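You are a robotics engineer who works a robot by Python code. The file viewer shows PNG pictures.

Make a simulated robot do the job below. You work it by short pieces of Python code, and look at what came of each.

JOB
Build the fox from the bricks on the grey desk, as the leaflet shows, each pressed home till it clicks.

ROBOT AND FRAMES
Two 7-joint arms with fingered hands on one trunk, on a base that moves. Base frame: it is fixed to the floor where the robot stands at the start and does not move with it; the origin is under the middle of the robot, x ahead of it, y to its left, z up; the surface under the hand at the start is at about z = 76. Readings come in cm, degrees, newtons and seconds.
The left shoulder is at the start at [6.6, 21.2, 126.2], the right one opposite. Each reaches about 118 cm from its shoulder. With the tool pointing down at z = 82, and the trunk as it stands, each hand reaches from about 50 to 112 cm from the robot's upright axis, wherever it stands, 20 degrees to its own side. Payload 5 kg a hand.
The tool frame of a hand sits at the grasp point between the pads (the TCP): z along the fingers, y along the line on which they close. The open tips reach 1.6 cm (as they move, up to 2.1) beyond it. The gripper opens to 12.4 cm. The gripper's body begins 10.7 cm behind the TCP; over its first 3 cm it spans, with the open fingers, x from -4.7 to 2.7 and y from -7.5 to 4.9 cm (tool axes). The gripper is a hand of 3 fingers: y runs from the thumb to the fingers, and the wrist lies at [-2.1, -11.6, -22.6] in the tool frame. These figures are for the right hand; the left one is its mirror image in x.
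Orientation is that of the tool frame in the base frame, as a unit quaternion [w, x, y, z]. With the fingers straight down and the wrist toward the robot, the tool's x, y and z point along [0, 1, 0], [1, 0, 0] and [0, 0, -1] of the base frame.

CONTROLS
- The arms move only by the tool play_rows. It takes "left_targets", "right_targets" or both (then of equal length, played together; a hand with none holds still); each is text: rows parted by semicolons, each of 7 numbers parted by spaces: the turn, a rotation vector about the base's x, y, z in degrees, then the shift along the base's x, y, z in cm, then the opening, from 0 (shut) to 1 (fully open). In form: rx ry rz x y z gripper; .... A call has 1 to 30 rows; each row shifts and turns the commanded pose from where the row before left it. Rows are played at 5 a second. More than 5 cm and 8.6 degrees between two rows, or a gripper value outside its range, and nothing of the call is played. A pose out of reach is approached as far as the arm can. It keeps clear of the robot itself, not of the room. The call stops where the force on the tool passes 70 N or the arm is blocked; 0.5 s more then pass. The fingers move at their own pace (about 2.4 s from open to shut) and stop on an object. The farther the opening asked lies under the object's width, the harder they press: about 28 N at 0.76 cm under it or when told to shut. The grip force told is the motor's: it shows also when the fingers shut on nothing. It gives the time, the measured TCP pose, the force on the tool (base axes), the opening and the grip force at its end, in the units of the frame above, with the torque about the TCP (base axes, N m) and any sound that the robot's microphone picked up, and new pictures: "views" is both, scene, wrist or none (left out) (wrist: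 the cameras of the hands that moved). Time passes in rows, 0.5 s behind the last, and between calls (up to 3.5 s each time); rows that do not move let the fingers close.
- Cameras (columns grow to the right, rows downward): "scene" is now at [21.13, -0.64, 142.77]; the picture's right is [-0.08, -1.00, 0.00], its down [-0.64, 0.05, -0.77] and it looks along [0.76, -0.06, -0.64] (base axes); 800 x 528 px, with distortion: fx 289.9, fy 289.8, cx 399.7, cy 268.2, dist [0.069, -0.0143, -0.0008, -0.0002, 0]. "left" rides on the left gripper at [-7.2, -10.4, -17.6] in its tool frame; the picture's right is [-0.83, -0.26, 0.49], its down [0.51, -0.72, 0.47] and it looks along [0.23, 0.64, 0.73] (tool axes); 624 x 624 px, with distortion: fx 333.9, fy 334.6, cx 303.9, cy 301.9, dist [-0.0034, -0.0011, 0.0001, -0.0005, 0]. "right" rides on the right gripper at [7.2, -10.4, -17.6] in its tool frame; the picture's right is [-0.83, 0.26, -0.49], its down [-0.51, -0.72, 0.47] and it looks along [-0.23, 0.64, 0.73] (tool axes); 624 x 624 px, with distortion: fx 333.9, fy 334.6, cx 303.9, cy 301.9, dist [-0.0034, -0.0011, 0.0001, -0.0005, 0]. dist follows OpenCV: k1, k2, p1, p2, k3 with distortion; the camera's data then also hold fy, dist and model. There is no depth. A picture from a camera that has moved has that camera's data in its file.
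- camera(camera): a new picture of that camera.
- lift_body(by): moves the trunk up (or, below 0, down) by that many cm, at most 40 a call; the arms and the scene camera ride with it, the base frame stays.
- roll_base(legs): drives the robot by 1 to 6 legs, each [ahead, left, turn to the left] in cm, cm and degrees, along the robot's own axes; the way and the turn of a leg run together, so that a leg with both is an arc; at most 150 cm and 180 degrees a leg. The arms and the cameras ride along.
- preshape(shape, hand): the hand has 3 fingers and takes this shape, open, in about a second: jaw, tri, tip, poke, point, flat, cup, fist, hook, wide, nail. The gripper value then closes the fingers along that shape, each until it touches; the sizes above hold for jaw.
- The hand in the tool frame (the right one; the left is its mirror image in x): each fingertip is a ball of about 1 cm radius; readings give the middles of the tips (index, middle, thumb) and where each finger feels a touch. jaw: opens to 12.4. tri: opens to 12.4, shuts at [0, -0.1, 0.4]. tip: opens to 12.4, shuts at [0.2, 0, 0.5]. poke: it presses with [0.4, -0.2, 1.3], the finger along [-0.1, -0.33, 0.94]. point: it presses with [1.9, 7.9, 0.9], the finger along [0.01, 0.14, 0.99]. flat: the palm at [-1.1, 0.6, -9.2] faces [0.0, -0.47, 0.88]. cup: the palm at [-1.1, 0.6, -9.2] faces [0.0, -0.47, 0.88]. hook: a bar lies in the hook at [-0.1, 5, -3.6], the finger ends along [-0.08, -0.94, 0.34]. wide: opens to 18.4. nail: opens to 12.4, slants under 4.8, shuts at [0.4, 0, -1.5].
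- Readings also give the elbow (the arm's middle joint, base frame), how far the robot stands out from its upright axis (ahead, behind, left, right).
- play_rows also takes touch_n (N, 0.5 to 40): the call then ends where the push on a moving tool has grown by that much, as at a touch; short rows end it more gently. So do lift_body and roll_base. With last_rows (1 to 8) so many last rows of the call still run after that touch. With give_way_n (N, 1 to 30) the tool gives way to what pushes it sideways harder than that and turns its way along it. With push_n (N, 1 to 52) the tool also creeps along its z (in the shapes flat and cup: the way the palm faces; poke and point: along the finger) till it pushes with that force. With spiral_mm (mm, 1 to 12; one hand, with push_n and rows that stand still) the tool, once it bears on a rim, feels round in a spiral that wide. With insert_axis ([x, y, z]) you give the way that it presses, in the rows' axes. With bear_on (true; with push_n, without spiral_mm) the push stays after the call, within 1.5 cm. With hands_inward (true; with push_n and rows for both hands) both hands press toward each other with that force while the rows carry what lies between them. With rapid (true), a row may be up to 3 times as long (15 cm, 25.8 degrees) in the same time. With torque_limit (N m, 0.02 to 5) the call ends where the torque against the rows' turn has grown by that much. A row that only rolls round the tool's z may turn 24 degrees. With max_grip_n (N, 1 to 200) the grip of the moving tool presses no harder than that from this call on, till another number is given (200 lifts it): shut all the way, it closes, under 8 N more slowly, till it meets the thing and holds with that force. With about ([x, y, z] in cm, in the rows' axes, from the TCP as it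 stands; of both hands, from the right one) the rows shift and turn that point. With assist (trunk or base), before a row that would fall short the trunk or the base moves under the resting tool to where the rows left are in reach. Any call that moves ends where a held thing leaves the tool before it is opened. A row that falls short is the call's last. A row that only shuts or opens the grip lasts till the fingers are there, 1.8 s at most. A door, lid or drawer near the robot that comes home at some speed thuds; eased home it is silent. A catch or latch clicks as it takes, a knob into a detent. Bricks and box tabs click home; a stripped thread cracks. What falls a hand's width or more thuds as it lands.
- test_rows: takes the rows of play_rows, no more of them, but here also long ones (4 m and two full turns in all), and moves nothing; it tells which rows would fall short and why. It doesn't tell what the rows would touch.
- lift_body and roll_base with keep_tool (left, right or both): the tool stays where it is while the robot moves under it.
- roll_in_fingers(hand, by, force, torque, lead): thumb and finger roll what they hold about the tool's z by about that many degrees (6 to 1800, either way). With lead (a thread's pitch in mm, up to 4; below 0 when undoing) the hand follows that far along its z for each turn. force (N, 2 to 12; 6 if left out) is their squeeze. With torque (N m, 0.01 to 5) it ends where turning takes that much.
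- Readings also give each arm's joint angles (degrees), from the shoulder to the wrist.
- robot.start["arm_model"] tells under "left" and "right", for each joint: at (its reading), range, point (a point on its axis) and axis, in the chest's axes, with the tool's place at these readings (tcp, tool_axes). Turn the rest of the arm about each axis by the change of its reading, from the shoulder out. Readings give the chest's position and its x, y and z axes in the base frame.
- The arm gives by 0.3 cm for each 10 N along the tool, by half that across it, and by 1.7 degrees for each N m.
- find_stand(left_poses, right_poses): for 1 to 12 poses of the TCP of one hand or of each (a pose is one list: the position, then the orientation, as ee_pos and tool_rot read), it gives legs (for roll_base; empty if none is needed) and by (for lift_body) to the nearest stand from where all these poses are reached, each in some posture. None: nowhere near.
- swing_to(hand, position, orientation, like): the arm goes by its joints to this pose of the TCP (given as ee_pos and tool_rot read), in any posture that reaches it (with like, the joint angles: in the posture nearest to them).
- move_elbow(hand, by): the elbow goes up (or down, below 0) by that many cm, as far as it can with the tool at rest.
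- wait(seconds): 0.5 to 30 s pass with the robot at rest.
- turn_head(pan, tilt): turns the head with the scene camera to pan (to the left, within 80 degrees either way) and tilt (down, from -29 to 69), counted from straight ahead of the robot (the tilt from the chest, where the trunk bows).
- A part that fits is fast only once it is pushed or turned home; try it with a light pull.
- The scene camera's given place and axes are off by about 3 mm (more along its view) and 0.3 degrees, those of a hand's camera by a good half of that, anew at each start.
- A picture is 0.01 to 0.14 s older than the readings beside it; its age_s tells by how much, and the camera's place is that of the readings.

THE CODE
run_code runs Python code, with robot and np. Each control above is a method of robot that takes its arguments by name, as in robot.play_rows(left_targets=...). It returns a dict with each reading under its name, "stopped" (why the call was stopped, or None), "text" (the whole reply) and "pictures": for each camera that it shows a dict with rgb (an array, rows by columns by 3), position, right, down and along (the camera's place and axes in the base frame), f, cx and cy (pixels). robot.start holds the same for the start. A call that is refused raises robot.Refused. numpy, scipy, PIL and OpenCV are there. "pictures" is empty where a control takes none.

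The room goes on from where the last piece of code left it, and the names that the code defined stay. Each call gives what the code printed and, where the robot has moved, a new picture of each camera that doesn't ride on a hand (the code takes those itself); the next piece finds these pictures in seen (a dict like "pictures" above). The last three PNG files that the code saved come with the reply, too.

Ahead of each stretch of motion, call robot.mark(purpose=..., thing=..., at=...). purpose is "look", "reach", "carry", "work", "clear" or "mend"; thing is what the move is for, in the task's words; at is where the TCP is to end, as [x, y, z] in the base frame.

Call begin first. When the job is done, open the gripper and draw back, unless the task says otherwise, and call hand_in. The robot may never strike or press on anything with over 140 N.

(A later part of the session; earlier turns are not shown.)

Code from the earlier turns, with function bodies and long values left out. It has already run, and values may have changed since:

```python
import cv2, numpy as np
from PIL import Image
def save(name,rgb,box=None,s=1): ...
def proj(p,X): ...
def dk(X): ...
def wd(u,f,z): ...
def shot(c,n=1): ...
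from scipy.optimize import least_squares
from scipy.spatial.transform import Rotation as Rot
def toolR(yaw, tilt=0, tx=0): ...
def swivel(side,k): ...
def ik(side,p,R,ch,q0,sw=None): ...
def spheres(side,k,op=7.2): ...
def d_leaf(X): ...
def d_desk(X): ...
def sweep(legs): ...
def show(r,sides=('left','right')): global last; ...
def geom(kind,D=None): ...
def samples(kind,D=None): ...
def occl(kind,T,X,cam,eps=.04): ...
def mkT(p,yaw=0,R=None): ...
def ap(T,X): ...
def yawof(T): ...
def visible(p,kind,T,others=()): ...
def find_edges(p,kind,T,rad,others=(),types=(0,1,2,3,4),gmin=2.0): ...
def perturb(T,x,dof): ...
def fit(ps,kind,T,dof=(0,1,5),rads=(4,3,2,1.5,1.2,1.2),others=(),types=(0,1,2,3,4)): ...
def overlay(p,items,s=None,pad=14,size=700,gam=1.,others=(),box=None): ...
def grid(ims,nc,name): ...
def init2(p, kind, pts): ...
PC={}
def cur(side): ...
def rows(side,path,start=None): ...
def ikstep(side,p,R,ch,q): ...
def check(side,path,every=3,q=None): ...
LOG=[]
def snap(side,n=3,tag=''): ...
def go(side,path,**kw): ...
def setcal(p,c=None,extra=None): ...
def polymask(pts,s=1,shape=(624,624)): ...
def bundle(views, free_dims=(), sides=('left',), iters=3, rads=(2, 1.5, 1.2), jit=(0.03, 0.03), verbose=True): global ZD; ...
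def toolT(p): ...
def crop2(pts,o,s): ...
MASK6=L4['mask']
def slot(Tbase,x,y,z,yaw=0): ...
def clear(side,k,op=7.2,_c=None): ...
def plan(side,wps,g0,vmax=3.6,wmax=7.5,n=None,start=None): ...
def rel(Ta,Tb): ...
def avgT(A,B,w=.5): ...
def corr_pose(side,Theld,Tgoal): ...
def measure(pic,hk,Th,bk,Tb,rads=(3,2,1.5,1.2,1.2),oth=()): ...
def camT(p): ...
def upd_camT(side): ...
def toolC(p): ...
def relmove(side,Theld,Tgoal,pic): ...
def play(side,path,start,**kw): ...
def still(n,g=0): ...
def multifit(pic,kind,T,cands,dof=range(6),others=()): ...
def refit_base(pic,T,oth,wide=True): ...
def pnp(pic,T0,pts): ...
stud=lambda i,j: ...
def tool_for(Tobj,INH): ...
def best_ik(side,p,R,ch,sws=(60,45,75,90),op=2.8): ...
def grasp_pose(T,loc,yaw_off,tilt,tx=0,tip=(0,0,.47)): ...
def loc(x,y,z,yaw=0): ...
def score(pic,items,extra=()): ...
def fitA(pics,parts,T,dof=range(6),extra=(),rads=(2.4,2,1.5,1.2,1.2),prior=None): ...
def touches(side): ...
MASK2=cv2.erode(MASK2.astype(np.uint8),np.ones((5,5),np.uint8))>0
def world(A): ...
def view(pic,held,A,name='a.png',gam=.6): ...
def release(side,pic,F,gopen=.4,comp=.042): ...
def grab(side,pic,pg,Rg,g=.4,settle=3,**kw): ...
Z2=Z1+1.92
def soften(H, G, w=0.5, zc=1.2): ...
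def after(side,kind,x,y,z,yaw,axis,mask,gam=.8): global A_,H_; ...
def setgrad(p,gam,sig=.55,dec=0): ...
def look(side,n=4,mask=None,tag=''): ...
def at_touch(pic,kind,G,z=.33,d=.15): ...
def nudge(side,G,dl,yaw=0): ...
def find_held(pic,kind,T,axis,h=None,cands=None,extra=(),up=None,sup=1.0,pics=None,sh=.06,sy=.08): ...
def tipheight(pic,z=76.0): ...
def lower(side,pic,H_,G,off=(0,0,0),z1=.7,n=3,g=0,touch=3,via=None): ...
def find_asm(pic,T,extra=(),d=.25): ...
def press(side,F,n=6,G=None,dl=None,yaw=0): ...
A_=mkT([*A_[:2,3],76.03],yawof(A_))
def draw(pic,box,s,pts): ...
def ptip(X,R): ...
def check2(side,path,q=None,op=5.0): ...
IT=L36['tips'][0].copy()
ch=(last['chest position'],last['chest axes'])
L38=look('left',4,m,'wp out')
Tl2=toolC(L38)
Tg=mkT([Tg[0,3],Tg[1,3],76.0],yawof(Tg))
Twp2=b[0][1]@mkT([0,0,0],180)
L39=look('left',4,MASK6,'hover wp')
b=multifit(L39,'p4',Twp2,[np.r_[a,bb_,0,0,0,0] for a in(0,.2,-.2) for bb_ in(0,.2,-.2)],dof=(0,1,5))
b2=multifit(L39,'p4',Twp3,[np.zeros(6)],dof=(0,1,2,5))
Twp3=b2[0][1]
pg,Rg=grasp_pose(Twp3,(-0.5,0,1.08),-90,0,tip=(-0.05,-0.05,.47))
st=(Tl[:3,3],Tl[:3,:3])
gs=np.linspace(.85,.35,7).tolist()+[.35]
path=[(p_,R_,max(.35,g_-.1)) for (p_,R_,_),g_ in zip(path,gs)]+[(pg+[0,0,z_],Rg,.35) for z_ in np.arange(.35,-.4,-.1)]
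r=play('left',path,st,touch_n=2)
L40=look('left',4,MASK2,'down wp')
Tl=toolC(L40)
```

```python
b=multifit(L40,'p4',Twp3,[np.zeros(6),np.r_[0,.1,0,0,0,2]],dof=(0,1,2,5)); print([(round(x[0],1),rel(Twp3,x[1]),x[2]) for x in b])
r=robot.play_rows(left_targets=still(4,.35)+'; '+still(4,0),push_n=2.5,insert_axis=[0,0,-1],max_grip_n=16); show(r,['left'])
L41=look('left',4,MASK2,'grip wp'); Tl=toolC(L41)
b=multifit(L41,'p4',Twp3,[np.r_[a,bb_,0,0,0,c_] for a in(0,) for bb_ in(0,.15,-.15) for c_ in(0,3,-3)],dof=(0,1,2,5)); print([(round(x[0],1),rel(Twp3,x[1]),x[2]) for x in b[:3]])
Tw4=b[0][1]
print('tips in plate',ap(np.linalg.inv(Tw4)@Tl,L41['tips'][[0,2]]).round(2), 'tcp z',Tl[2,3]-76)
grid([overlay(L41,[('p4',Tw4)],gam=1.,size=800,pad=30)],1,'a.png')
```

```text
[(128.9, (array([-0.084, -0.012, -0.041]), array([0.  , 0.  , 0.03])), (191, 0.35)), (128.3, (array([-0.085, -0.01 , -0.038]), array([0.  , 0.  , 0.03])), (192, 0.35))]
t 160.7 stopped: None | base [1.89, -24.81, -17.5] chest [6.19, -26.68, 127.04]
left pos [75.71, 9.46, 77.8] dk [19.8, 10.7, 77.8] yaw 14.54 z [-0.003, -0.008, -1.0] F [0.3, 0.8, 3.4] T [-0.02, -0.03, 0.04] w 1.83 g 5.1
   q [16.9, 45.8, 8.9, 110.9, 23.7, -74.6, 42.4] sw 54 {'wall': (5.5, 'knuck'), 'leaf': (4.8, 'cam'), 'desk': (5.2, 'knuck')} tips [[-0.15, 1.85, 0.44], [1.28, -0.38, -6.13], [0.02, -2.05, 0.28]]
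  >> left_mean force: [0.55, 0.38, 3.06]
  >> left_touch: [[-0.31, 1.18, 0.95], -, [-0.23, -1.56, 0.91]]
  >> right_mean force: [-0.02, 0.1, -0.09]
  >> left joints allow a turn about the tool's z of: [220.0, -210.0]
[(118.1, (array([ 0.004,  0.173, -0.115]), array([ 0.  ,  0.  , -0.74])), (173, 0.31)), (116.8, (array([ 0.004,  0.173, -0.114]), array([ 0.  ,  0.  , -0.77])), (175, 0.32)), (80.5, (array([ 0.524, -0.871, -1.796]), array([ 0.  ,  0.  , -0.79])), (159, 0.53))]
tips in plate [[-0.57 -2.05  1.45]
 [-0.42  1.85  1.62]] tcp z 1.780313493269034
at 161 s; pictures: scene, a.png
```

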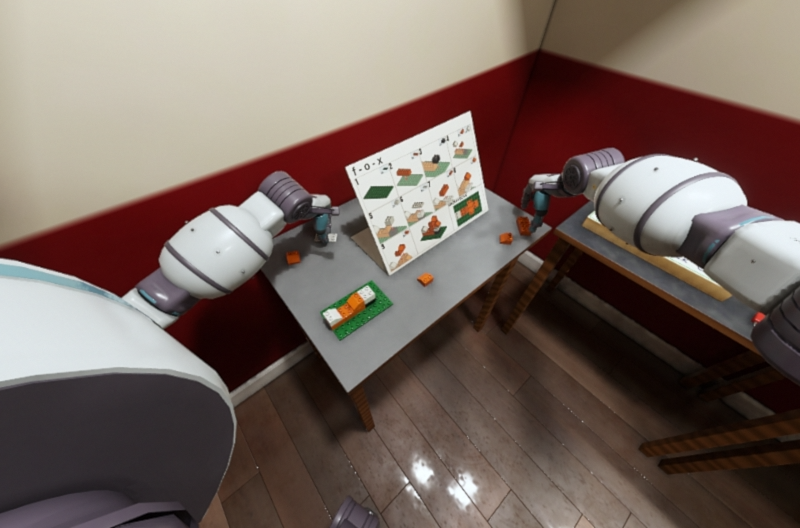

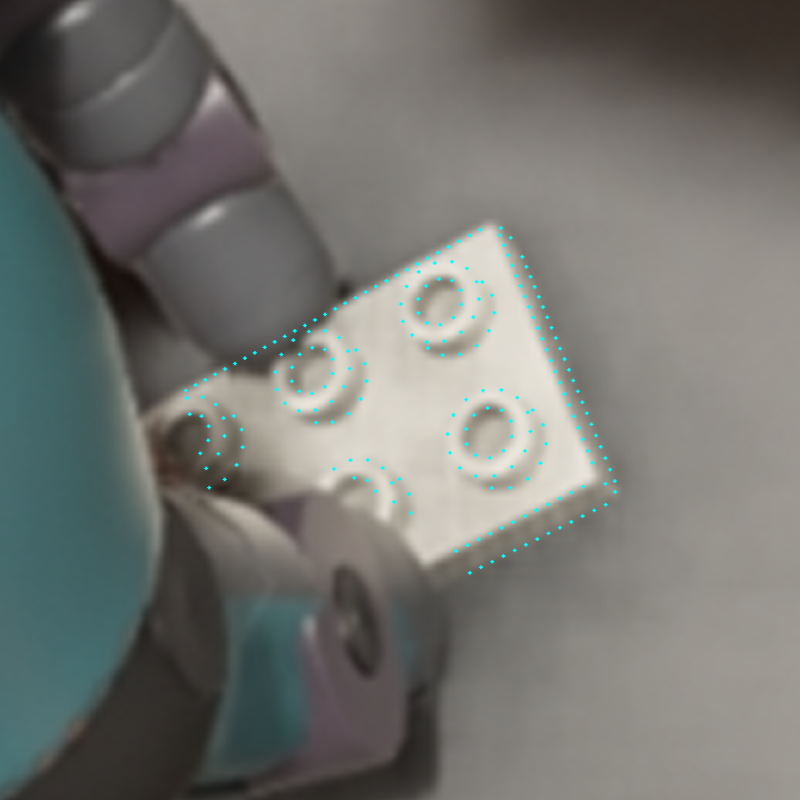

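```python
robot.mark(purpose='mend',thing='white 2x4 plate (grip anew with the nails)',at=Tl[:3,3].round(1).tolist())
r=robot.play_rows(left_targets='0 0 0 0 0 0.05 0.35; 0 0 0 0 0 0.5 0.45; 0 0 0 0 0 0.45 0.6'); show(r,['left'])
r=robot.preshape(shape='nail',hand='left'); show(r,['left'])
r=robot.play_rows(left_targets='0 0 0 0 0 0 0.33'); show(r,['left'])
L42=look('left',4,MASK2,'hover nail'); Tl=toolC(L42)
b=multifit(L42,'p4',Tw4,[np.r_[a,bb_,0,0,0,c_] for a in(0,) for bb_ in(0,.15,-.15) for c_ in(0,3,-3)],dof=(0,1,2,5)); print([(round(x[0],1),rel(Tw4,x[1]),x[2]) for x in b[:3]])
Tw5=b[0][1]; print(dk(Tw5[:3,3]),Tw5[2,3])
print('tips in plate',ap(np.linalg.inv(Tw5)@Tl,L42['tips'][[0,2]]).round(2), 'tcp z',Tl[2,3]-76)
Sx=shot('scene',6)
grid([overlay(L42,[('p4',Tw5)],gam=.8,size=800,pad=60),overlay(Sx,[('p4',Tw5)],gam=.8,size=800,pad=30)],2,'a.png')
```

```text
t 162.8 stopped: None | base [1.89, -24.81, -17.5] chest [6.23, -26.67, 127.04]
left pos [75.61, 9.44, 78.68] dk [19.7, 10.8, 78.7] yaw 14.63 z [-0.005, -0.009, -1.0] F [0.4, -0.2, -1.1] T [0.03, 0.0, 0.0] w 6.79 g 0.0
   q [17.0, 46.1, 9.3, 111.6, 24.2, -75.5, 42.4] sw 54 {'wall': (4.7, 'knuck'), 'leaf': (4.9, 'cam'), 'desk': (6.0, 'knuck')} tips [[0.02, 4.52, 0.45], [1.27, -0.42, -5.64], [0.03, -4.67, 0.44]]
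  >> left joints allow a turn about the tool's z of: [220.0, -60.0]
t 163.8 stopped: None | base [1.89, -24.81, -17.5] chest [6.22, -26.67, 127.04]
left pos [75.63, 9.45, 78.69] dk [19.7, 10.7, 78.7] yaw 14.7 z [-0.003, -0.008, -1.0] F [-0.2, -0.3, -0.4] T [-0.03, -0.01, 0.0] w 12.09 g 0.1
   q [17.0, 46.1, 9.3, 111.6, 24.2, -75.5, 42.4] sw 54 {'wall': (3.6, 'knuck'), 'leaf': (4.9, 'cam'), 'desk': (6.0, 'knuck')} tips [[0.05, 6.88, 0.35], [1.27, -0.42, -5.64], [0.08, -7.17, 0.27]]
t 165.9 stopped: None | base [1.89, -24.81, -17.5] chest [6.22, -26.67, 127.04]
left pos [75.62, 9.45, 78.68] dk [19.7, 10.7, 78.7] yaw 14.7 z [-0.003, -0.008, -1.0] F [0.1, 0.1, 0.0] T [-0.01, 0.02, 0.0] w 4.05 g 0.2
   q [17.0, 46.1, 9.3, 111.6, 24.2, -75.5, 42.4] sw 54 {'wall': (5.2, 'knuck'), 'leaf': (4.9, 'cam'), 'desk': (6.0, 'knuck')} tips [[-0.44, 3.0, -1.49], [1.27, -0.42, -5.64], [-0.27, -3.09, -1.64]]
  >> left_mean force: [-0.18, -0.04, -0.08]
  >> right_mean force: [0.13, -0.07, 0.06]
  >> left joints allow a turn about the tool's z of: [220.0, -60.0]
[(135.5, (array([0.02 , 0.001, 0.09 ]), array([0.  , 0.  , 0.02])), (195, 0.35)), (135.4, (array([0.02 , 0.001, 0.091]), array([0.  , 0.  , 0.03])), (195, 0.35)), (135.1, (array([0.02, 0.  , 0.09]), array([0.  , 0.  , 0.02])), (194, 0.33))]
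[[19.3 10.5 76. ]] 75.9744844494418
tips in plate [[-0.84 -3.16  4.21]
 [-0.72  2.93  4.38]] tcp z 2.7047478544634203
at 166 s; pictures: scene, a.png
```

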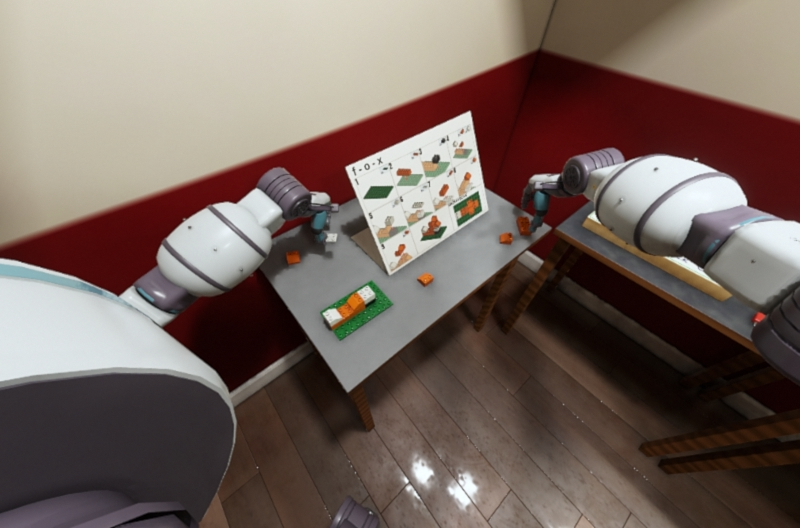

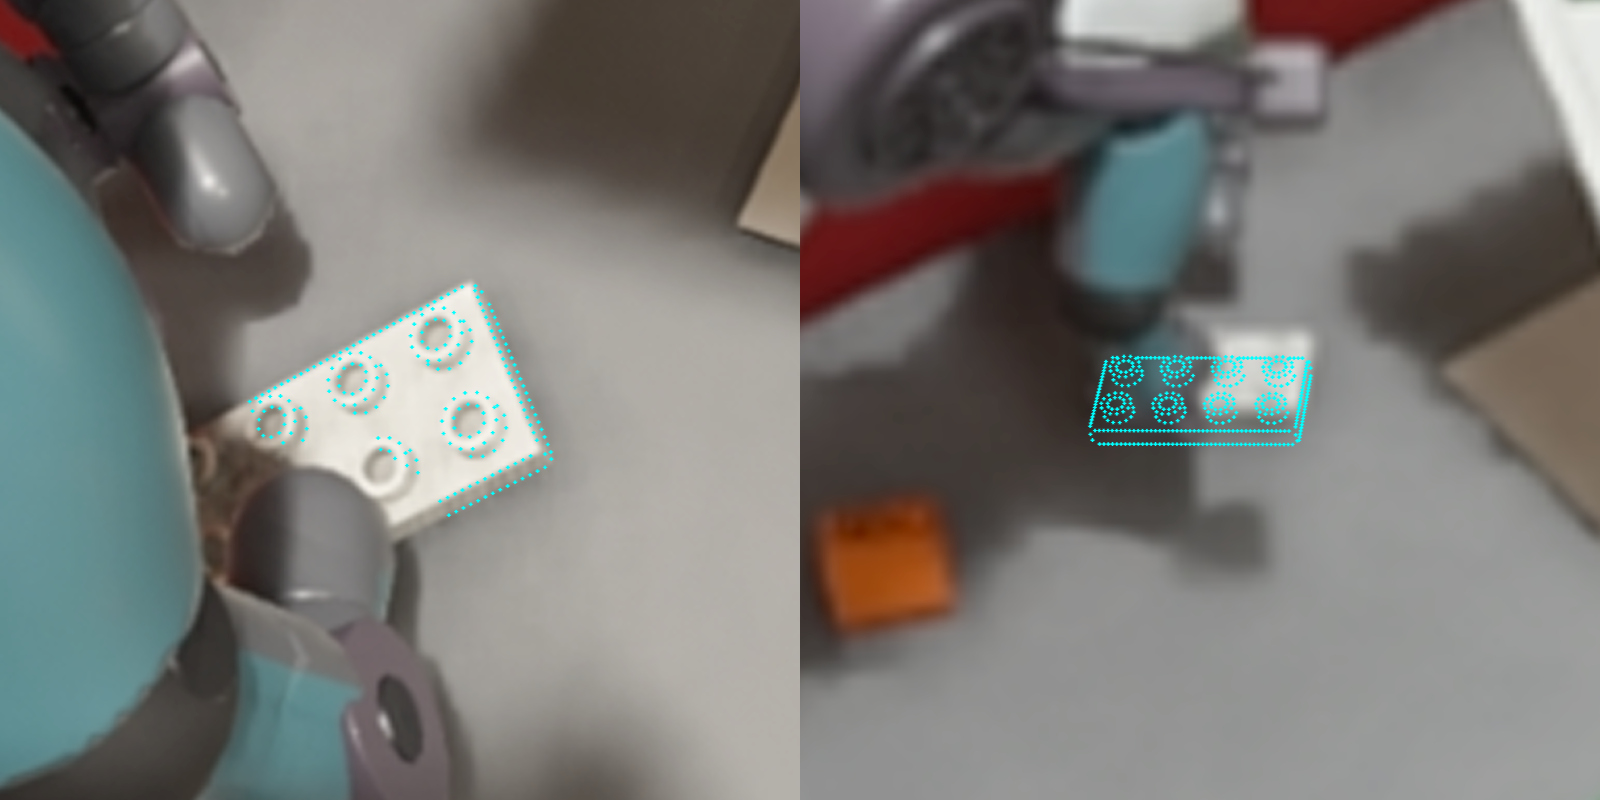

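```python
Tw5[2,3]=76.0; PC['wp'][1]=Tw5
st=(Tl[:3,3],Tl[:3,:3]); mid=L42['tips'][[0,2]].mean(0)
pg,Rg=grasp_pose(Tw5,(-0.55,0,1.4),-90,0,tip=mid)
path=plan('left',[(pg+[0,0,.6],Rg,.33)],.33,start=st,n=3)+[(pg+[0,0,z_],Rg,.33) for z_ in np.arange(.45,-.8,-.13)]
r=play('left',path,st,touch_n=3)
L43=look('left',4,MASK2,'down nail'); Tl=toolC(L43)
print('tips in plate',ap(np.linalg.inv(Tw5)@Tl,L43['tips'][[0,2]]).round(2), 'tcp z',Tl[2,3]-76)
grid([overlay(L43,[('p4',Tw5)],gam=.8,size=800,pad=40)],1,'a.png')
```

```text
t 169.3 stopped: stopped in row 13 (left hand): the force on the tool changed by as much as was asked; the commanded pose now lies on the row's line, as far along as the tool got | base [1.89, -24.81, -17.5] chest [6.2, -26.68, 127.04]
left pos [75.58, 9.71, 75.56] dk [19.5, 10.5, 75.6] yaw 14.13 z [0.004, 0.005, -1.0] F [-0.3, -0.2, 2.6] T [-0.02, -0.08, -0.01] w 4.02 g 0.1
   q [15.9, 44.8, 8.2, 109.6, 22.0, -71.8, 41.9] sw 54 {'wall': (5.1, 'knuck'), 'leaf': (5.2, 'cam'), 'desk': (3.0, 'knuck')} tips [[-0.44, 3.0, -1.49], [1.27, -0.42, -5.64], [-0.27, -3.09, -1.64]]
  >> left_touch: [[-0.93, 2.53, -0.39], -, -]
  >> left joints allow a turn about the tool's z of: [220.0, -210.0]
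  >> stopped in row 13 (left hand): the force on the tool changed by as much as was asked; the commanded pose now lies on the row's line, as far along as the tool got
tips in plate [[-0.56 -3.16  1.14]
 [-0.39  2.93  1.26]] tcp z -0.36577561824488214
at 169 s; pictures: scene, a.png
```

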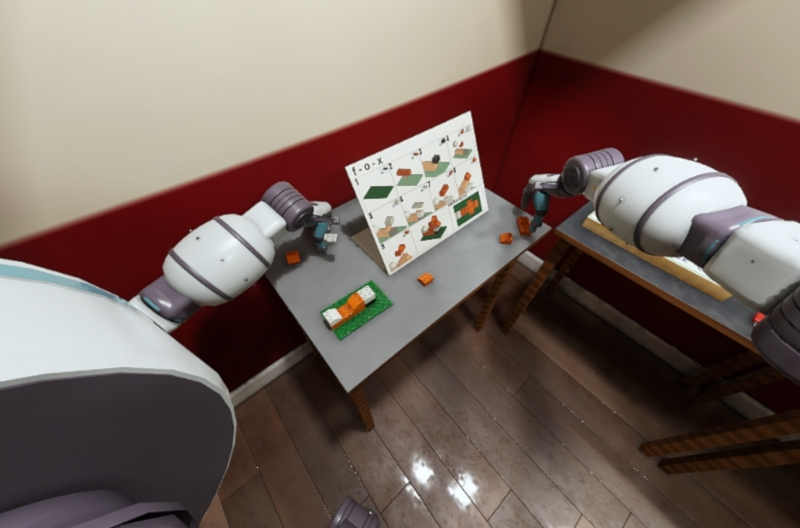

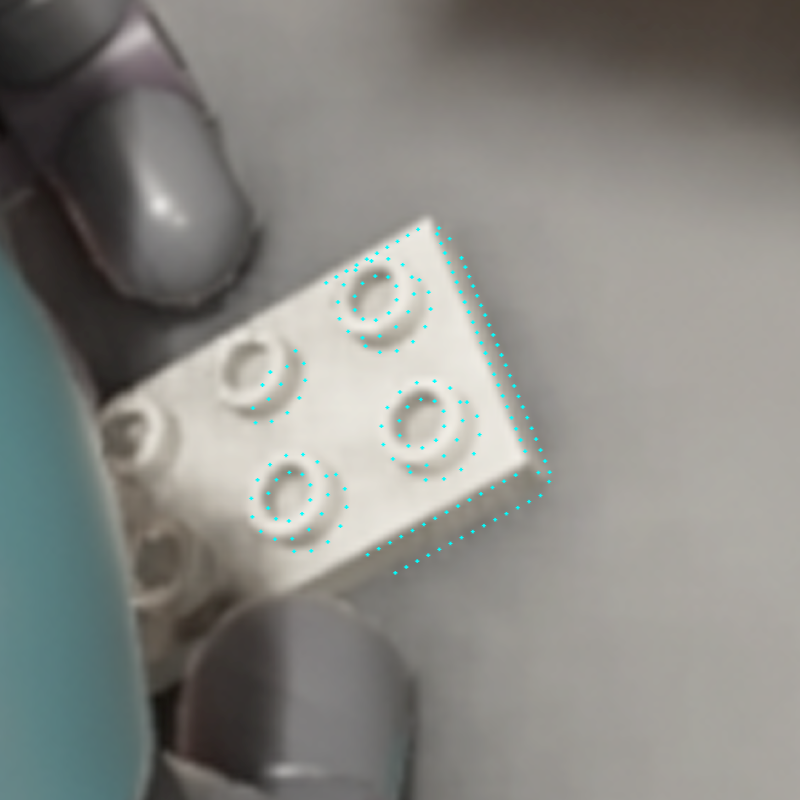

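```python
robot.mark(purpose='reach',thing='white 2x4 plate',at=Tl[:3,3].round(1).tolist())
r=robot.play_rows(left_targets=still(4,0),push_n=3,insert_axis=[0,0,-1],max_grip_n=6); show(r,['left'])
L44=look('left',4,MASK2,'grip nail'); Tl=toolC(L44)
b=multifit(L44,'p4',Tw5,[np.r_[a,bb_,0,0,0,c_] for a in(0,) for bb_ in(0,.15,-.15) for c_ in(0,3,-3)],dof=(0,1,2,5)); print([(round(x[0],1),rel(Tw5,x[1]),x[2]) for x in b[:3]])
Tw6=b[0][1]
print('tips in plate',ap(np.linalg.inv(Tw6)@Tl,L44['tips'][[0,2]]).round(2), 'tcp z',Tl[2,3]-76)
grid([overlay(L44,[('p4',Tw6)],gam=.8,size=800,pad=40)],1,'a.png')
```

```text
t 171.2 stopped: None | base [1.89, -24.81, -17.5] chest [6.17, -26.69, 127.05]
left pos [75.6, 9.72, 75.52] dk [19.6, 10.5, 75.5] yaw 13.97 z [0.002, 0.003, -1.0] F [-1.4, 0.1, 4.8] T [-0.02, 0.0, 0.02] w 2.5 g 6.1
   q [16.0, 44.8, 8.2, 109.5, 22.0, -71.9, 41.8] sw 54 {'wall': (5.4, 'knuck'), 'leaf': (5.2, 'cam'), 'desk': (3.0, 'knuck')} tips [[-0.52, 2.2, -1.52], [1.29, -0.49, -6.71], [-0.33, -2.38, -1.57]]
  >> left_mean force: [-0.4, -0.15, 2.41]
  >> left_touch: [[-0.29, 1.5, -0.83], -, [-0.06, -1.7, -0.89]]
  >> right_mean force: [0.12, 0.27, 0.34]
  >> left joints allow a turn about the tool's z of: [220.0, -210.0]
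[(105.8, (array([-0.069,  0.006, -0.053]), array([ 0.  ,  0.  , -0.66])), (159, 0.34)), (105.7, (array([-0.07 ,  0.009, -0.049]), array([ 0.  ,  0.  , -0.66])), (160, 0.34)), (105.6, (array([-0.07 ,  0.008, -0.051]), array([ 0.  ,  0.  , -0.64])), (160, 0.34))]
tips in plate [[-0.64 -2.28  1.15]
 [-0.48  2.3   1.18]] tcp z -0.43514304595487374
at 171 s; pictures: scene, a.png
```

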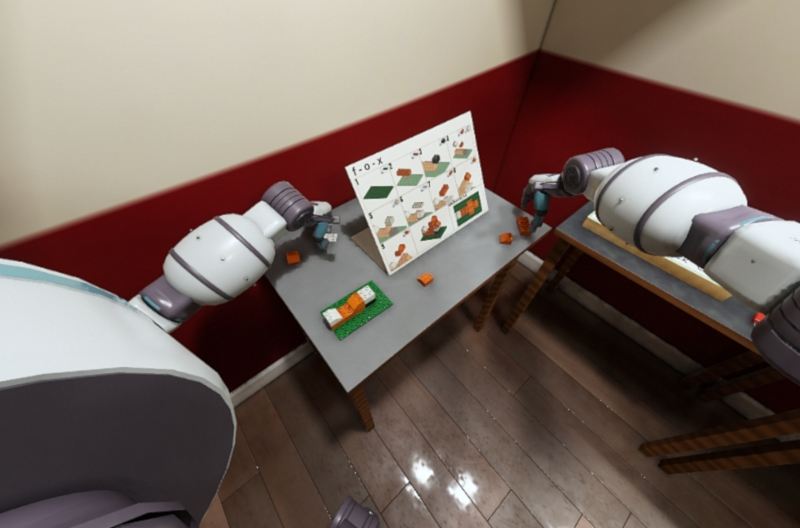

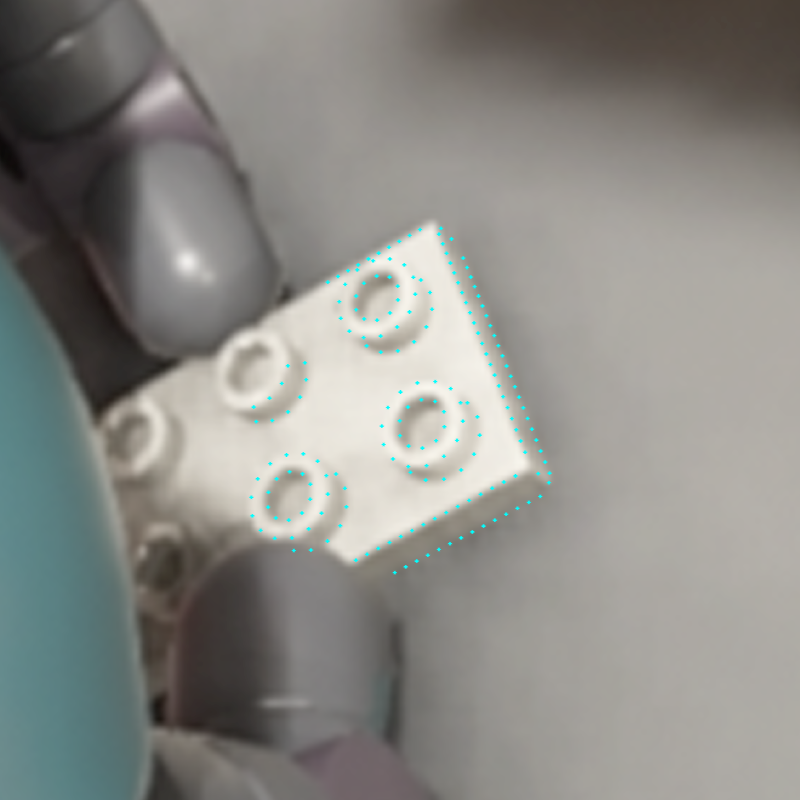

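```python
INHw=np.linalg.inv(Tl)@Tw6
G6=slot(A_,7,3,Z2,0); pt,Rt=tool_for(G6,INHw)
robot.mark(purpose='carry',thing='white 2x4 plate',at=pt.round(1).tolist())
r=robot.play_rows(left_targets='0 0 0 0 0 0.4 0; 0 0 0 0 0 0.8 0; 0 0 0 0 0 0.8 0; 0 0 0 0 0 0.6 0'); show(r,['left'])
L45=look('left',4,MASK2,'lift nail'); Tl=toolC(L45); Th=Tl@INHw
b=multifit(L45,'p4',Th,[np.zeros(6),np.r_[0,0,0,0,5,0],np.r_[0,0,0,0,-5,0]],dof=range(6)); print([(round(x[0],1),rel(Th,x[1]),x[2]) for x in b[:3]])
grid([overlay(L45,[('p4',Th)],gam=.8,size=800,pad=40),overlay(L45,[('p4',b[0][1])],gam=.8,size=800,pad=40)],2,'a.png')
```

```text
t 172.5 stopped: None | base [1.89, -24.81, -17.5] chest [6.22, -26.67, 127.04]
left pos [75.71, 9.59, 77.95] dk [19.7, 10.6, 78.0] yaw 14.13 z [0.002, 0.003, -1.0] F [-0.2, 0.4, -0.2] T [-0.02, -0.02, 0.0] w 2.35 g 6.1
   q [16.3, 45.9, 9.3, 111.4, 23.5, -74.4, 41.8] sw 54 {'wall': (5.4, 'knuck'), 'leaf': (5.2, 'cam'), 'desk': (5.4, 'knuck')} tips [[-0.48, 2.14, -1.43], [1.33, -0.37, -7.04], [-0.33, -2.38, -1.57]]
  >> left_touch: [[0.13, 1.45, -0.64], -, [0.19, -1.7, -0.71]]
  >> left joints allow a turn about the tool's z of: [220.0, -210.0]
[(72.8, (array([ 0.097, -0.376, -0.105]), array([ -7.84, -13.28,  -1.82])), (125, 0.42)), (53.6, (array([ 0.011, -0.246, -0.4  ]), array([-3.75,  4.14, -2.1 ])), (96, 0.4)), (35.3, (array([-0.423,  0.634,  0.948]), array([ 2.06,  9.37, -0.57])), (79, 0.36))]
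at 172 s; pictures: scene, a.png
```

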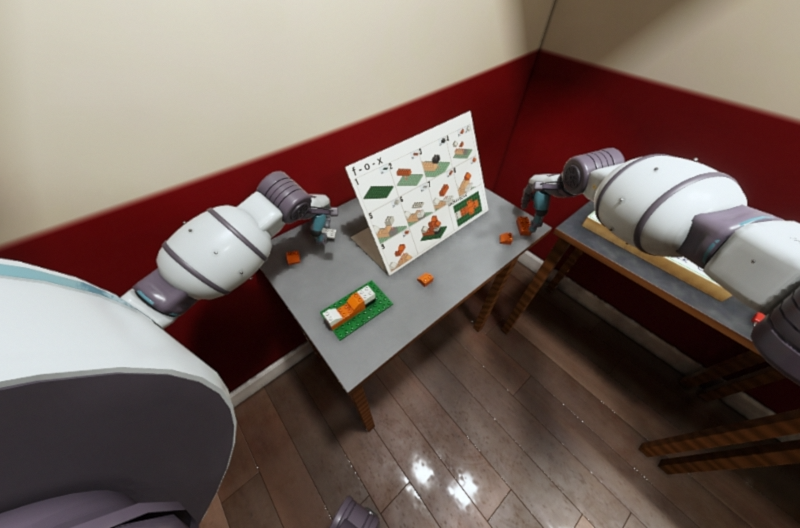

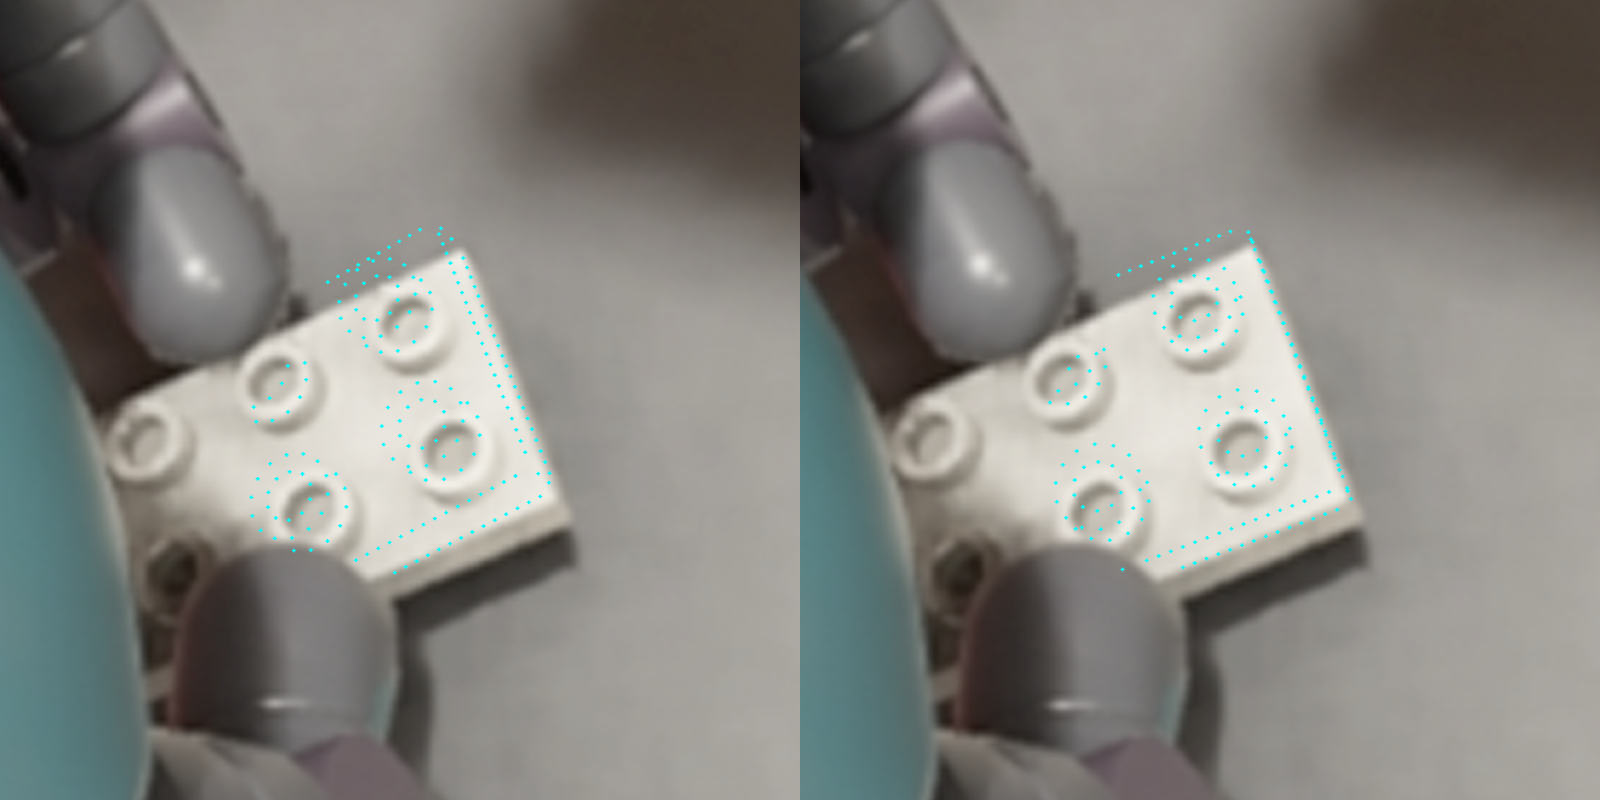

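```python
MASKN=polymask([[(0,200),(230,190),(300,280),(296,312),(262,320),(262,330),(0,330)]])
Image.fromarray(cv2.resize(L45['rgb'][300:480,200:380],None,fx=6,fy=6,interpolation=cv2.INTER_CUBIC)).save('a.png')
Sx=shot('scene',8); save('b.png',Sx['rgb'],(290,200,370,270),12)
Ti=np.linalg.inv(Tl)
print(proj(L45,ap(Th,np.array([[-3.2,-1.6,.62],[-3.2,1.6,.62],[-3.2,1.6,0]]))))
```

```text
[[329.26506573 321.12925679]
 [346.52044976 364.72702683]
 [350.79696503 368.3629843 ]]
at 172 s; pictures: a.png, b.png
```

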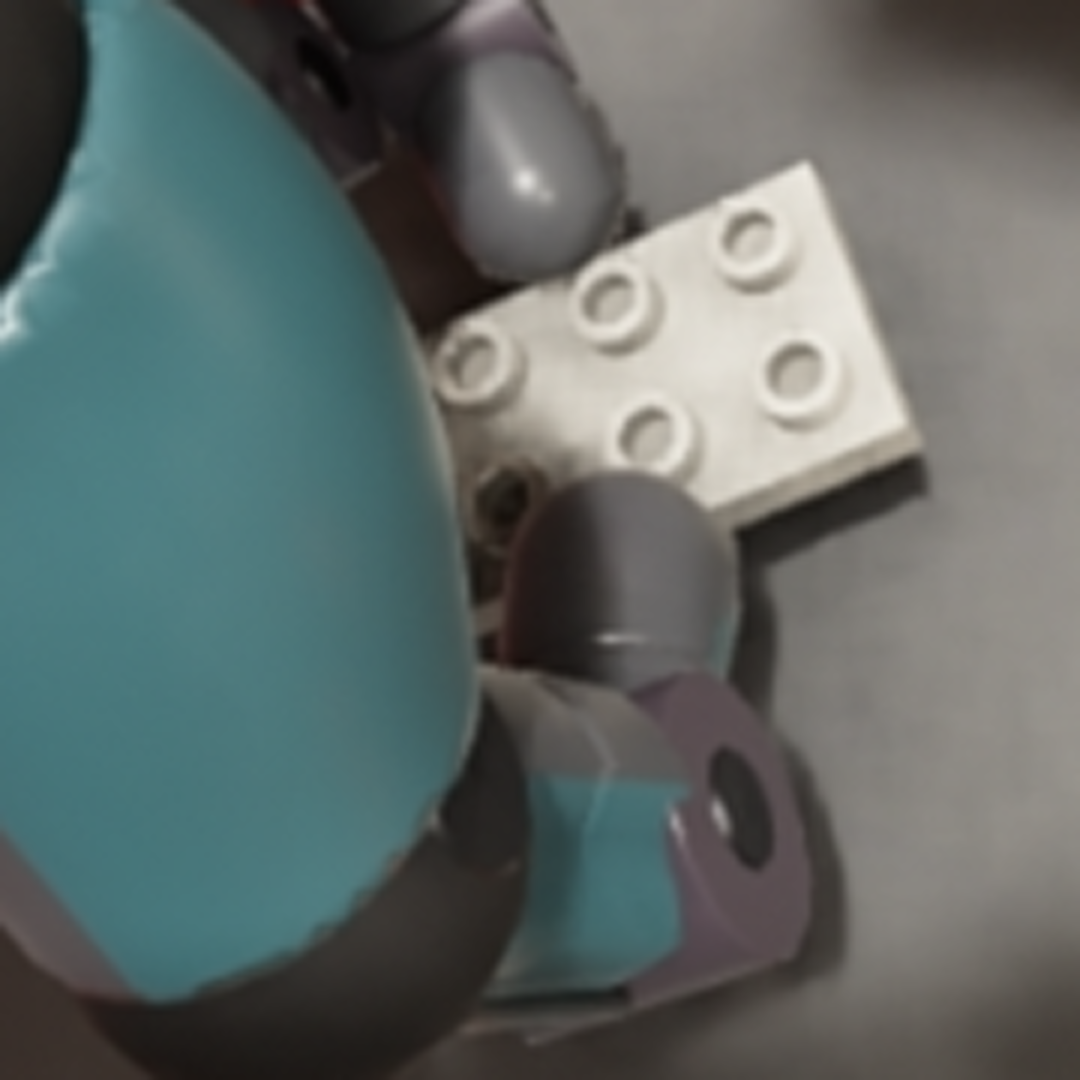

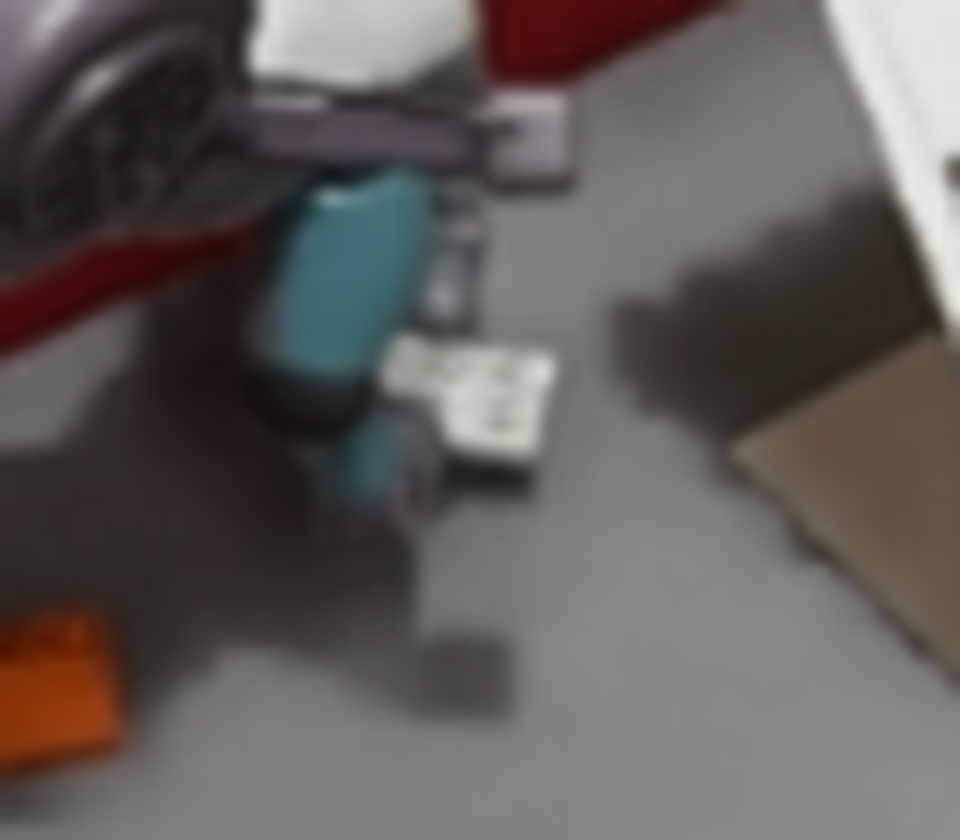

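```python
def c6(x,y): return (200+(x+.5)/6-.5,300+(y+.5)/6-.5)
obj=np.array([[-2.4,-.8,.88],[-2.4,.8,.88],[-.8,-.8,.88],[-.8,.8,.88],[.8,-.8,.88],[.8,.8,.88],[-3.185,-1.585,.62],[-3.185,1.585,.62],[-3.185,1.585,0]])
uv=np.array([c6(*a) for a in[(748,238),(797,373),(609,298),(649,434),(467,361),(503,500),(808,162),(914,427),(923,451)]])
def f_(x):
    T=Th@mkT(x[:3],R=Rot.from_rotvec(np.radians(x[3:])).as_matrix()); return (proj(L45,ap(T,obj))-uv).ravel()
s_=least_squares(f_,np.r_[0,0,0,0,-15,0]); print(s_.x.round(2),np.abs(s_.fun).max())
Th1=Th@mkT(s_.x[:3],R=Rot.from_rotvec(np.radians(s_.x[3:])).as_matrix())
def m6(pts): return [c6(*a) for a in pts]
MASKN=polymask([[(0,200),(230,190),(300,280)]+m6([(590,80),(650,215),(640,250),(540,300),(440,310),(455,420),(480,600),(520,530),(580,470),(660,455),(740,520),(790,700),(860,900),(600,1079)])+[(0,540)]])
L45['mask']=MASKN
b=multifit(L45,'p4',Th1,[np.zeros(6)],dof=range(6)); print([(round(x[0],1),rel(Th,x[1]),x[2]) for x in b[:3]])
Th2=b[0][1]
print('tips in plate',ap(np.linalg.inv(Th2)@Tl,L45['tips'][[0,2]]).round(2),'touch',ap(np.linalg.inv(Th2)@Tl,np.array([[0.13, 1.45, -0.64],[0.19, -1.7, -0.71]])).round(2))
print('corners z',ap(Th2,np.array([[-3.2,1.6,0],[-3.2,-1.6,0],[3.2,1.6,0]]))[:,2]-76)
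grid([overlay(L45,[('p4',Th1)],gam=1.2,size=800,pad=20),overlay(L45,[('p4',Th2)],gam=1.2,size=800,pad=20)],2,'a.png')
```

```text
[ 1.00e-02  1.70e-01  1.50e-01 -1.21e+00 -1.04e+01 -6.50e-01] 0.725864533134768
[(116.6, (array([ 0.074, -0.004, -0.267]), array([-1.75, -8.05, -0.82])), (192, 0.44))]
tips in plate [[-0.45 -2.27  1.33]
 [-0.37  2.25  1.58]] touch [[ 0.03 -1.54  0.49]
 [ 0.03  1.6   0.64]]
corners z [1.71362411 1.81210577 2.62266583]
at 172 s; pictures: a.png
```

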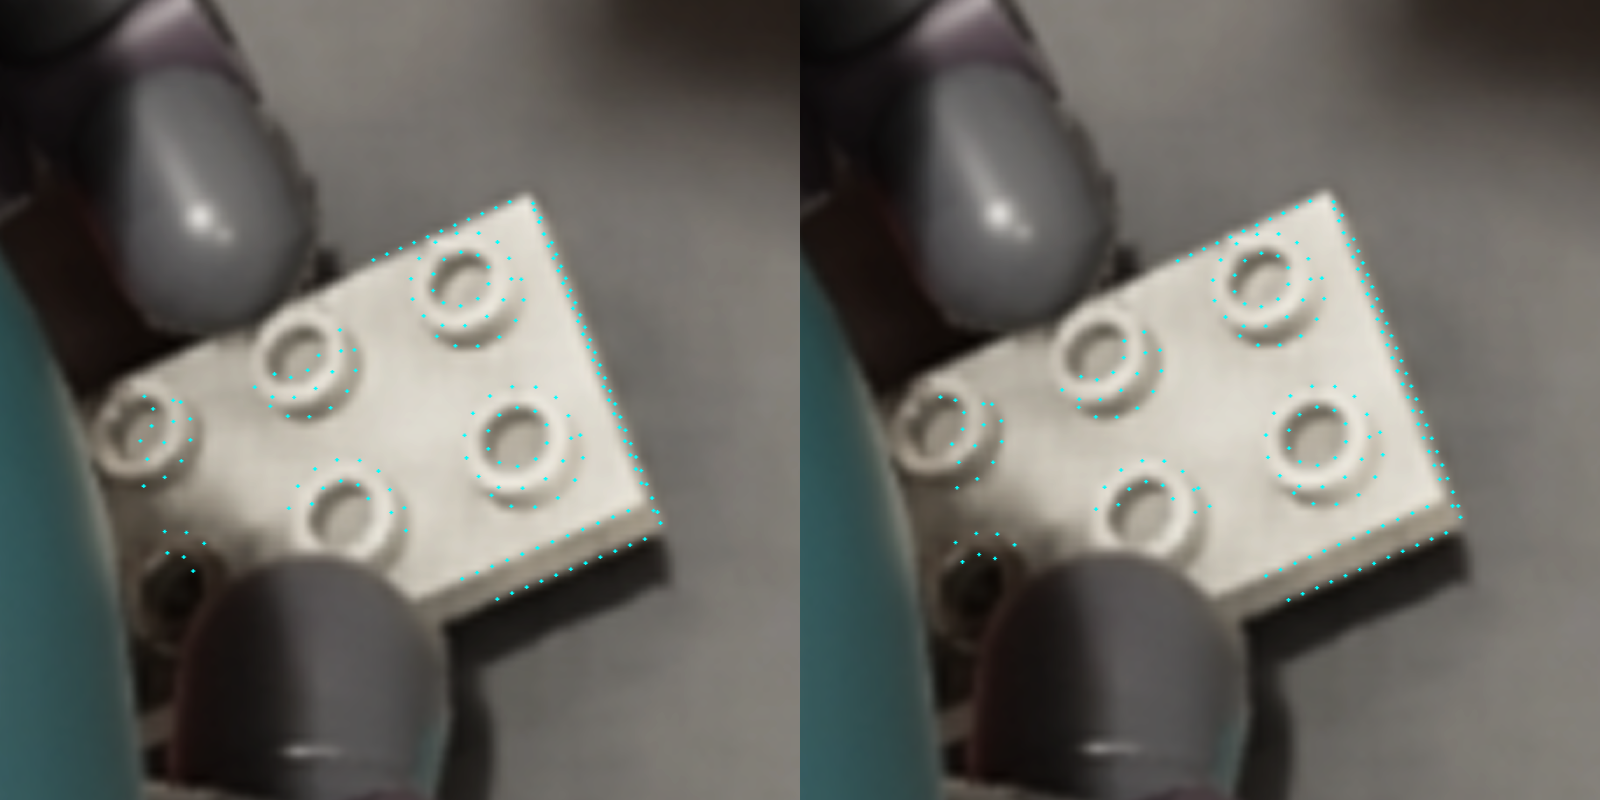

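```python
r=robot.wait(seconds=2); show(r,['left'])
L46=look('left',8,MASKN,'lift nail 2'); Tl=toolC(L46)
a=cv2.cvtColor(L45['rgb'],cv2.COLOR_RGB2GRAY).astype(np.float32); b_=cv2.cvtColor(L46['rgb'],cv2.COLOR_RGB2GRAY).astype(np.float32)
for box in((305,322,358,380),(270,305,305,345)):
    w_=np.eye(2,3,dtype=np.float32); cc,w_=cv2.findTransformECC(a[box[1]:box[3],box[0]:box[2]],b_[box[1]:box[3],box[0]:box[2]],w_,cv2.MOTION_TRANSLATION); print(round(cc,4),w_[:,2])
out=[]
for pit in(-6,-8,-10,-12,-14):
  for dz in(0,-.15,-.3):
    T0=Th@mkT([0.05,-dz*.6*0,0],R=Rot.from_euler('y',pit,degrees=True).as_matrix()); T0[2,3]+=dz
    b=multifit(L46,'p4',T0,[np.r_[0,y_,0,0,0,0] for y_ in(-.1,.05,.2)],dof=(0,1,5)); T1=b[0][1]
    print(pit,dz,round(b[0][0],1),b[0][2],rel(Th,T1),ap(np.linalg.inv(T1)@Tl,np.array([[0.13, 1.45, -0.64],[0.19, -1.7, -0.71]])).round(2).tolist())
```

```text
t 174.5 stopped: None | base [1.89, -24.81, -17.5] chest [6.22, -26.67, 127.04]
left pos [75.72, 9.58, 77.98] dk [19.7, 10.6, 78.0] yaw 14.06 z [0.001, 0.002, -1.0] F [0.7, -0.5, -0.4] T [0.03, -0.02, -0.01] w 2.35 g 5.0
   q [16.4, 45.9, 9.3, 111.4, 23.5, -74.5, 41.8] sw 54 {'wall': (5.4, 'knuck'), 'leaf': (5.2, 'cam'), 'desk': (5.4, 'knuck')} tips [[-0.48, 2.14, -1.43], [1.33, -0.37, -7.04], [-0.33, -2.38, -1.57]]
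  >> left_mean force: [-0.08, -0.14, 0.0]
  >> left_touch: [[0.11, 1.44, -0.61], -, [0.18, -1.66, -0.61]]
  >> right_mean force: [0.06, 0.08, 0.18]
0.9999 [-0.00470357  0.00834387]
0.9998 [-0.0244415  -0.01580747]
-6 0 109.0 (170, 0.37) (array([-0.04 ,  0.165,  0.   ]), array([-0.07, -6.  , -1.33])) [[0.12, -1.71, 0.29], [0.09, 1.44, 0.35]]
-6 -0.15 114.2 (175, 0.36) (array([ 0.005,  0.072, -0.15 ]), array([-0.07, -6.  , -1.36])) [[0.09, -1.61, 0.44], [0.06, 1.54, 0.51]]
-6 -0.3 101.2 (191, 0.51) (array([ 0.059, -0.028, -0.3  ]), array([-0.09, -6.  , -1.7 ])) [[0.06, -1.52, 0.6], [0.01, 1.63, 0.66]]
-8 0 106.8 (190, 0.5) (array([0.006, 0.151, 0.   ]), array([-0.04, -8.  , -0.57])) [[0.06, -1.69, 0.29], [0.07, 1.46, 0.35]]
-8 -0.15 110.6 (192, 0.46) (array([ 0.047,  0.059, -0.15 ]), array([-0.05, -8.  , -0.66])) [[0.04, -1.6, 0.45], [0.05, 1.55, 0.51]]
-8 -0.3 101.8 (194, 0.46) (array([ 0.097, -0.031, -0.3  ]), array([-0.05, -8.  , -0.75])) [[0.01, -1.51, 0.6], [0.02, 1.64, 0.66]]
-10 0 105.8 (186, 0.43) (array([ 0.047,  0.116, -0.   ]), array([ -0.02, -10.  ,  -0.23])) [[0.02, -1.66, 0.3], [0.05, 1.49, 0.36]]
-10 -0.15 106.5 (189, 0.42) (array([ 0.089,  0.042, -0.15 ]), array([ -0.  , -10.  ,  -0.01])) [[-0.0, -1.59, 0.46], [0.04, 1.57, 0.51]]
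-10 -0.3 100.7 (187, 0.45) (array([ 0.134, -0.044, -0.3  ]), array([ -0.01, -10.  ,  -0.1 ])) [[-0.02, -1.5, 0.61], [0.02, 1.65, 0.67]]
-12 0 100.6 (179, 0.44) (array([ 0.079,  0.078, -0.   ]), array([-1.0e-02, -1.2e+01, -1.1e-01])) [[-0.0, -1.62, 0.31], [0.04, 1.53, 0.36]]
-12 -0.15 95.9 (182, 0.5) (array([ 0.116,  0.014, -0.15 ]), array([  0.03, -12.  ,   0.26])) [[-0.02, -1.56, 0.46], [0.04, 1.59, 0.51]]
-12 -0.3 92.4 (178, 0.5) (array([ 0.156, -0.065, -0.3  ]), array([  0.02, -12.  ,   0.18])) [[-0.02, -1.48, 0.62], [0.03, 1.67, 0.67]]
-14 0 89.2 (167, 0.52) (array([0.089, 0.006, 0.   ]), array([ -0.09, -14.  ,  -0.69])) [[0.01, -1.55, 0.3], [0.02, 1.6, 0.36]]
-14 -0.15 88.8 (158, 0.5) (array([ 0.123, -0.089, -0.15 ]), array([ -0.12, -14.  ,  -0.95])) [[0.02, -1.46, 0.46], [0.02, 1.69, 0.52]]
-14 -0.3 77.1 (137, 0.52) (array([ 0.161, -0.005, -0.3  ]), array([ -0.1 , -14.  ,  -0.76])) [[0.02, -1.54, 0.61], [0.03, 1.61, 0.67]]
at 174 s; pictures: scene
```

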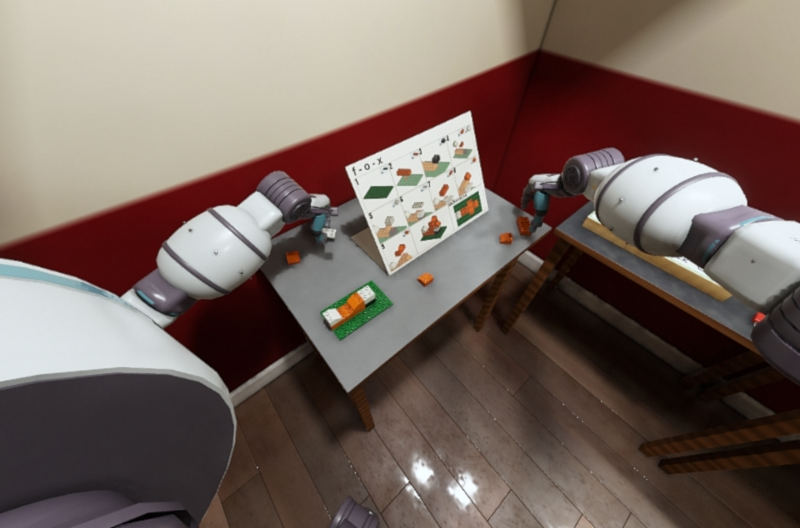

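```python
T0=Th@mkT([0.04,.08,-.12],R=Rot.from_rotvec(np.radians([0,-8,-.6])).as_matrix())
INHw=np.linalg.inv(Tl)@T0
pt,Rt=tool_for(G6,INHw); st=(Tl[:3,3],Tl[:3,:3])
print(dk(pt),Rt[:,2].round(3),np.degrees(np.arctan2(Rt[1,1],Rt[0,1])))
print(best_ik('left',pt,Rt,ch))
wps=[(wd(17,18,81.5),toolR(-30,2),0),(wd(15.5,30,83),toolR(-90,5),0),(pt+[0,0,1.5],Rt,0)]
print([round(np.degrees(Rot.from_matrix(toolR(-128,t_).T@Rt).magnitude()),1) for t_ in(-8,8)])
path=plan('left',wps,0,start=st,vmax=2.5,wmax=7)
q_=check('left',path,every=3)
print(robot.test_rows(left_targets=rows('left',path,st))['text'])
```

```text
[[15.3 37.4 80.3]] [-0.111  0.082 -0.99 ] -126.85351034461705
60:j6=16,w13,l2 45:j6=3,w20,l2 75:j6=28,w8,l2 90:j4=34,w5,l2
[np.float64(1.2), np.float64(16.0)]
   0 [19.4, 10.9, 78.3] err 0.0 sw 55 [16.0, 47.0, 10.0, 112.0, 25.0, -74.0, 40.0] {'wall': (5.7, 'knuck'), 'leaf': (5.7, 'cam'), 'desk': (5.9, 'knuck')}
   3 [18.1, 14.0, 80.1] err 0.0 sw 63 [9.0, 52.0, 13.0, 116.0, 38.0, -65.0, 26.0] {'wall': (9.6, 'knuck'), 'leaf': (8.8, 'hand'), 'desk': (7.6, 'knuck')}
   6 [17.1, 17.5, 81.4] err 0.0 sw 71 [3.0, 59.0, 15.0, 117.0, 53.0, -58.0, 8.0] {'wall': (12.6, 'fore'), 'leaf': (6.1, 'hand'), 'desk': (8.9, 'knuck')}
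   9 [16.4, 21.4, 82.2] err 0.0 sw 77 [-1.0, 64.0, 15.0, 118.0, 69.0, -53.0, -14.0] {'wall': (11.2, 'elbow'), 'leaf': (4.2, 'knuck'), 'desk': (9.6, 'knuck')}
   12 [15.9, 25.6, 82.7] err 0.0 sw 81 [0.0, 68.0, 11.0, 119.0, 83.0, -53.0, -35.0] {'wall': (9.5, 'elbow'), 'leaf': (3.6, 'knuck'), 'desk': (10.2, 'knuck')}
   15 [15.5, 29.7, 83.0] err 0.0 sw 83 [9.0, 71.0, 2.0, 119.0, 93.0, -58.0, -54.0] {'wall': (8.2, 'elbow'), 'leaf': (6.2, 'knuck'), 'desk': (10.4, 'knuck')}
   18 [15.3, 33.6, 82.7] err 0.0 sw 77 [28.0, 67.0, -15.0, 115.0, 97.0, -75.0, -65.0] {'wall': (8.0, 'elbow'), 'leaf': (5.9, 'wrist'), 'desk': (10.1, 'knuck')}
   21 [15.3, 37.2, 81.9] err 0.0 sw 70 [41.0, 60.0, -25.0, 112.0, 98.0, -91.0, -72.0] {'wall': (9.4, 'elbow'), 'leaf': (2.5, 'wrist'), 'desk': (9.1, 'knuck')}
   22 [15.3, 37.4, 81.8] err 0.0 sw 69 [41.0, 59.0, -26.0, 111.0, 98.0, -92.0, -72.0] {'wall': (9.6, 'elbow'), 'leaf': (2.4, 'wrist'), 'desk': (9.1, 'knuck')}
  worst {'wall': (5.7, 'knuck', 0), 'leaf': (2.4, 'wrist', 22), 'desk': (5.9, 'knuck', 0)} rows 23
every row is in reach
left fingertips at the last pose, as now bent (base frame): [[55.1, -11.3, 83.1], [58.5, -10.9, 88.4], [58.0, -7.7, 83.3]]
at 174 s; pictures: scene
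```

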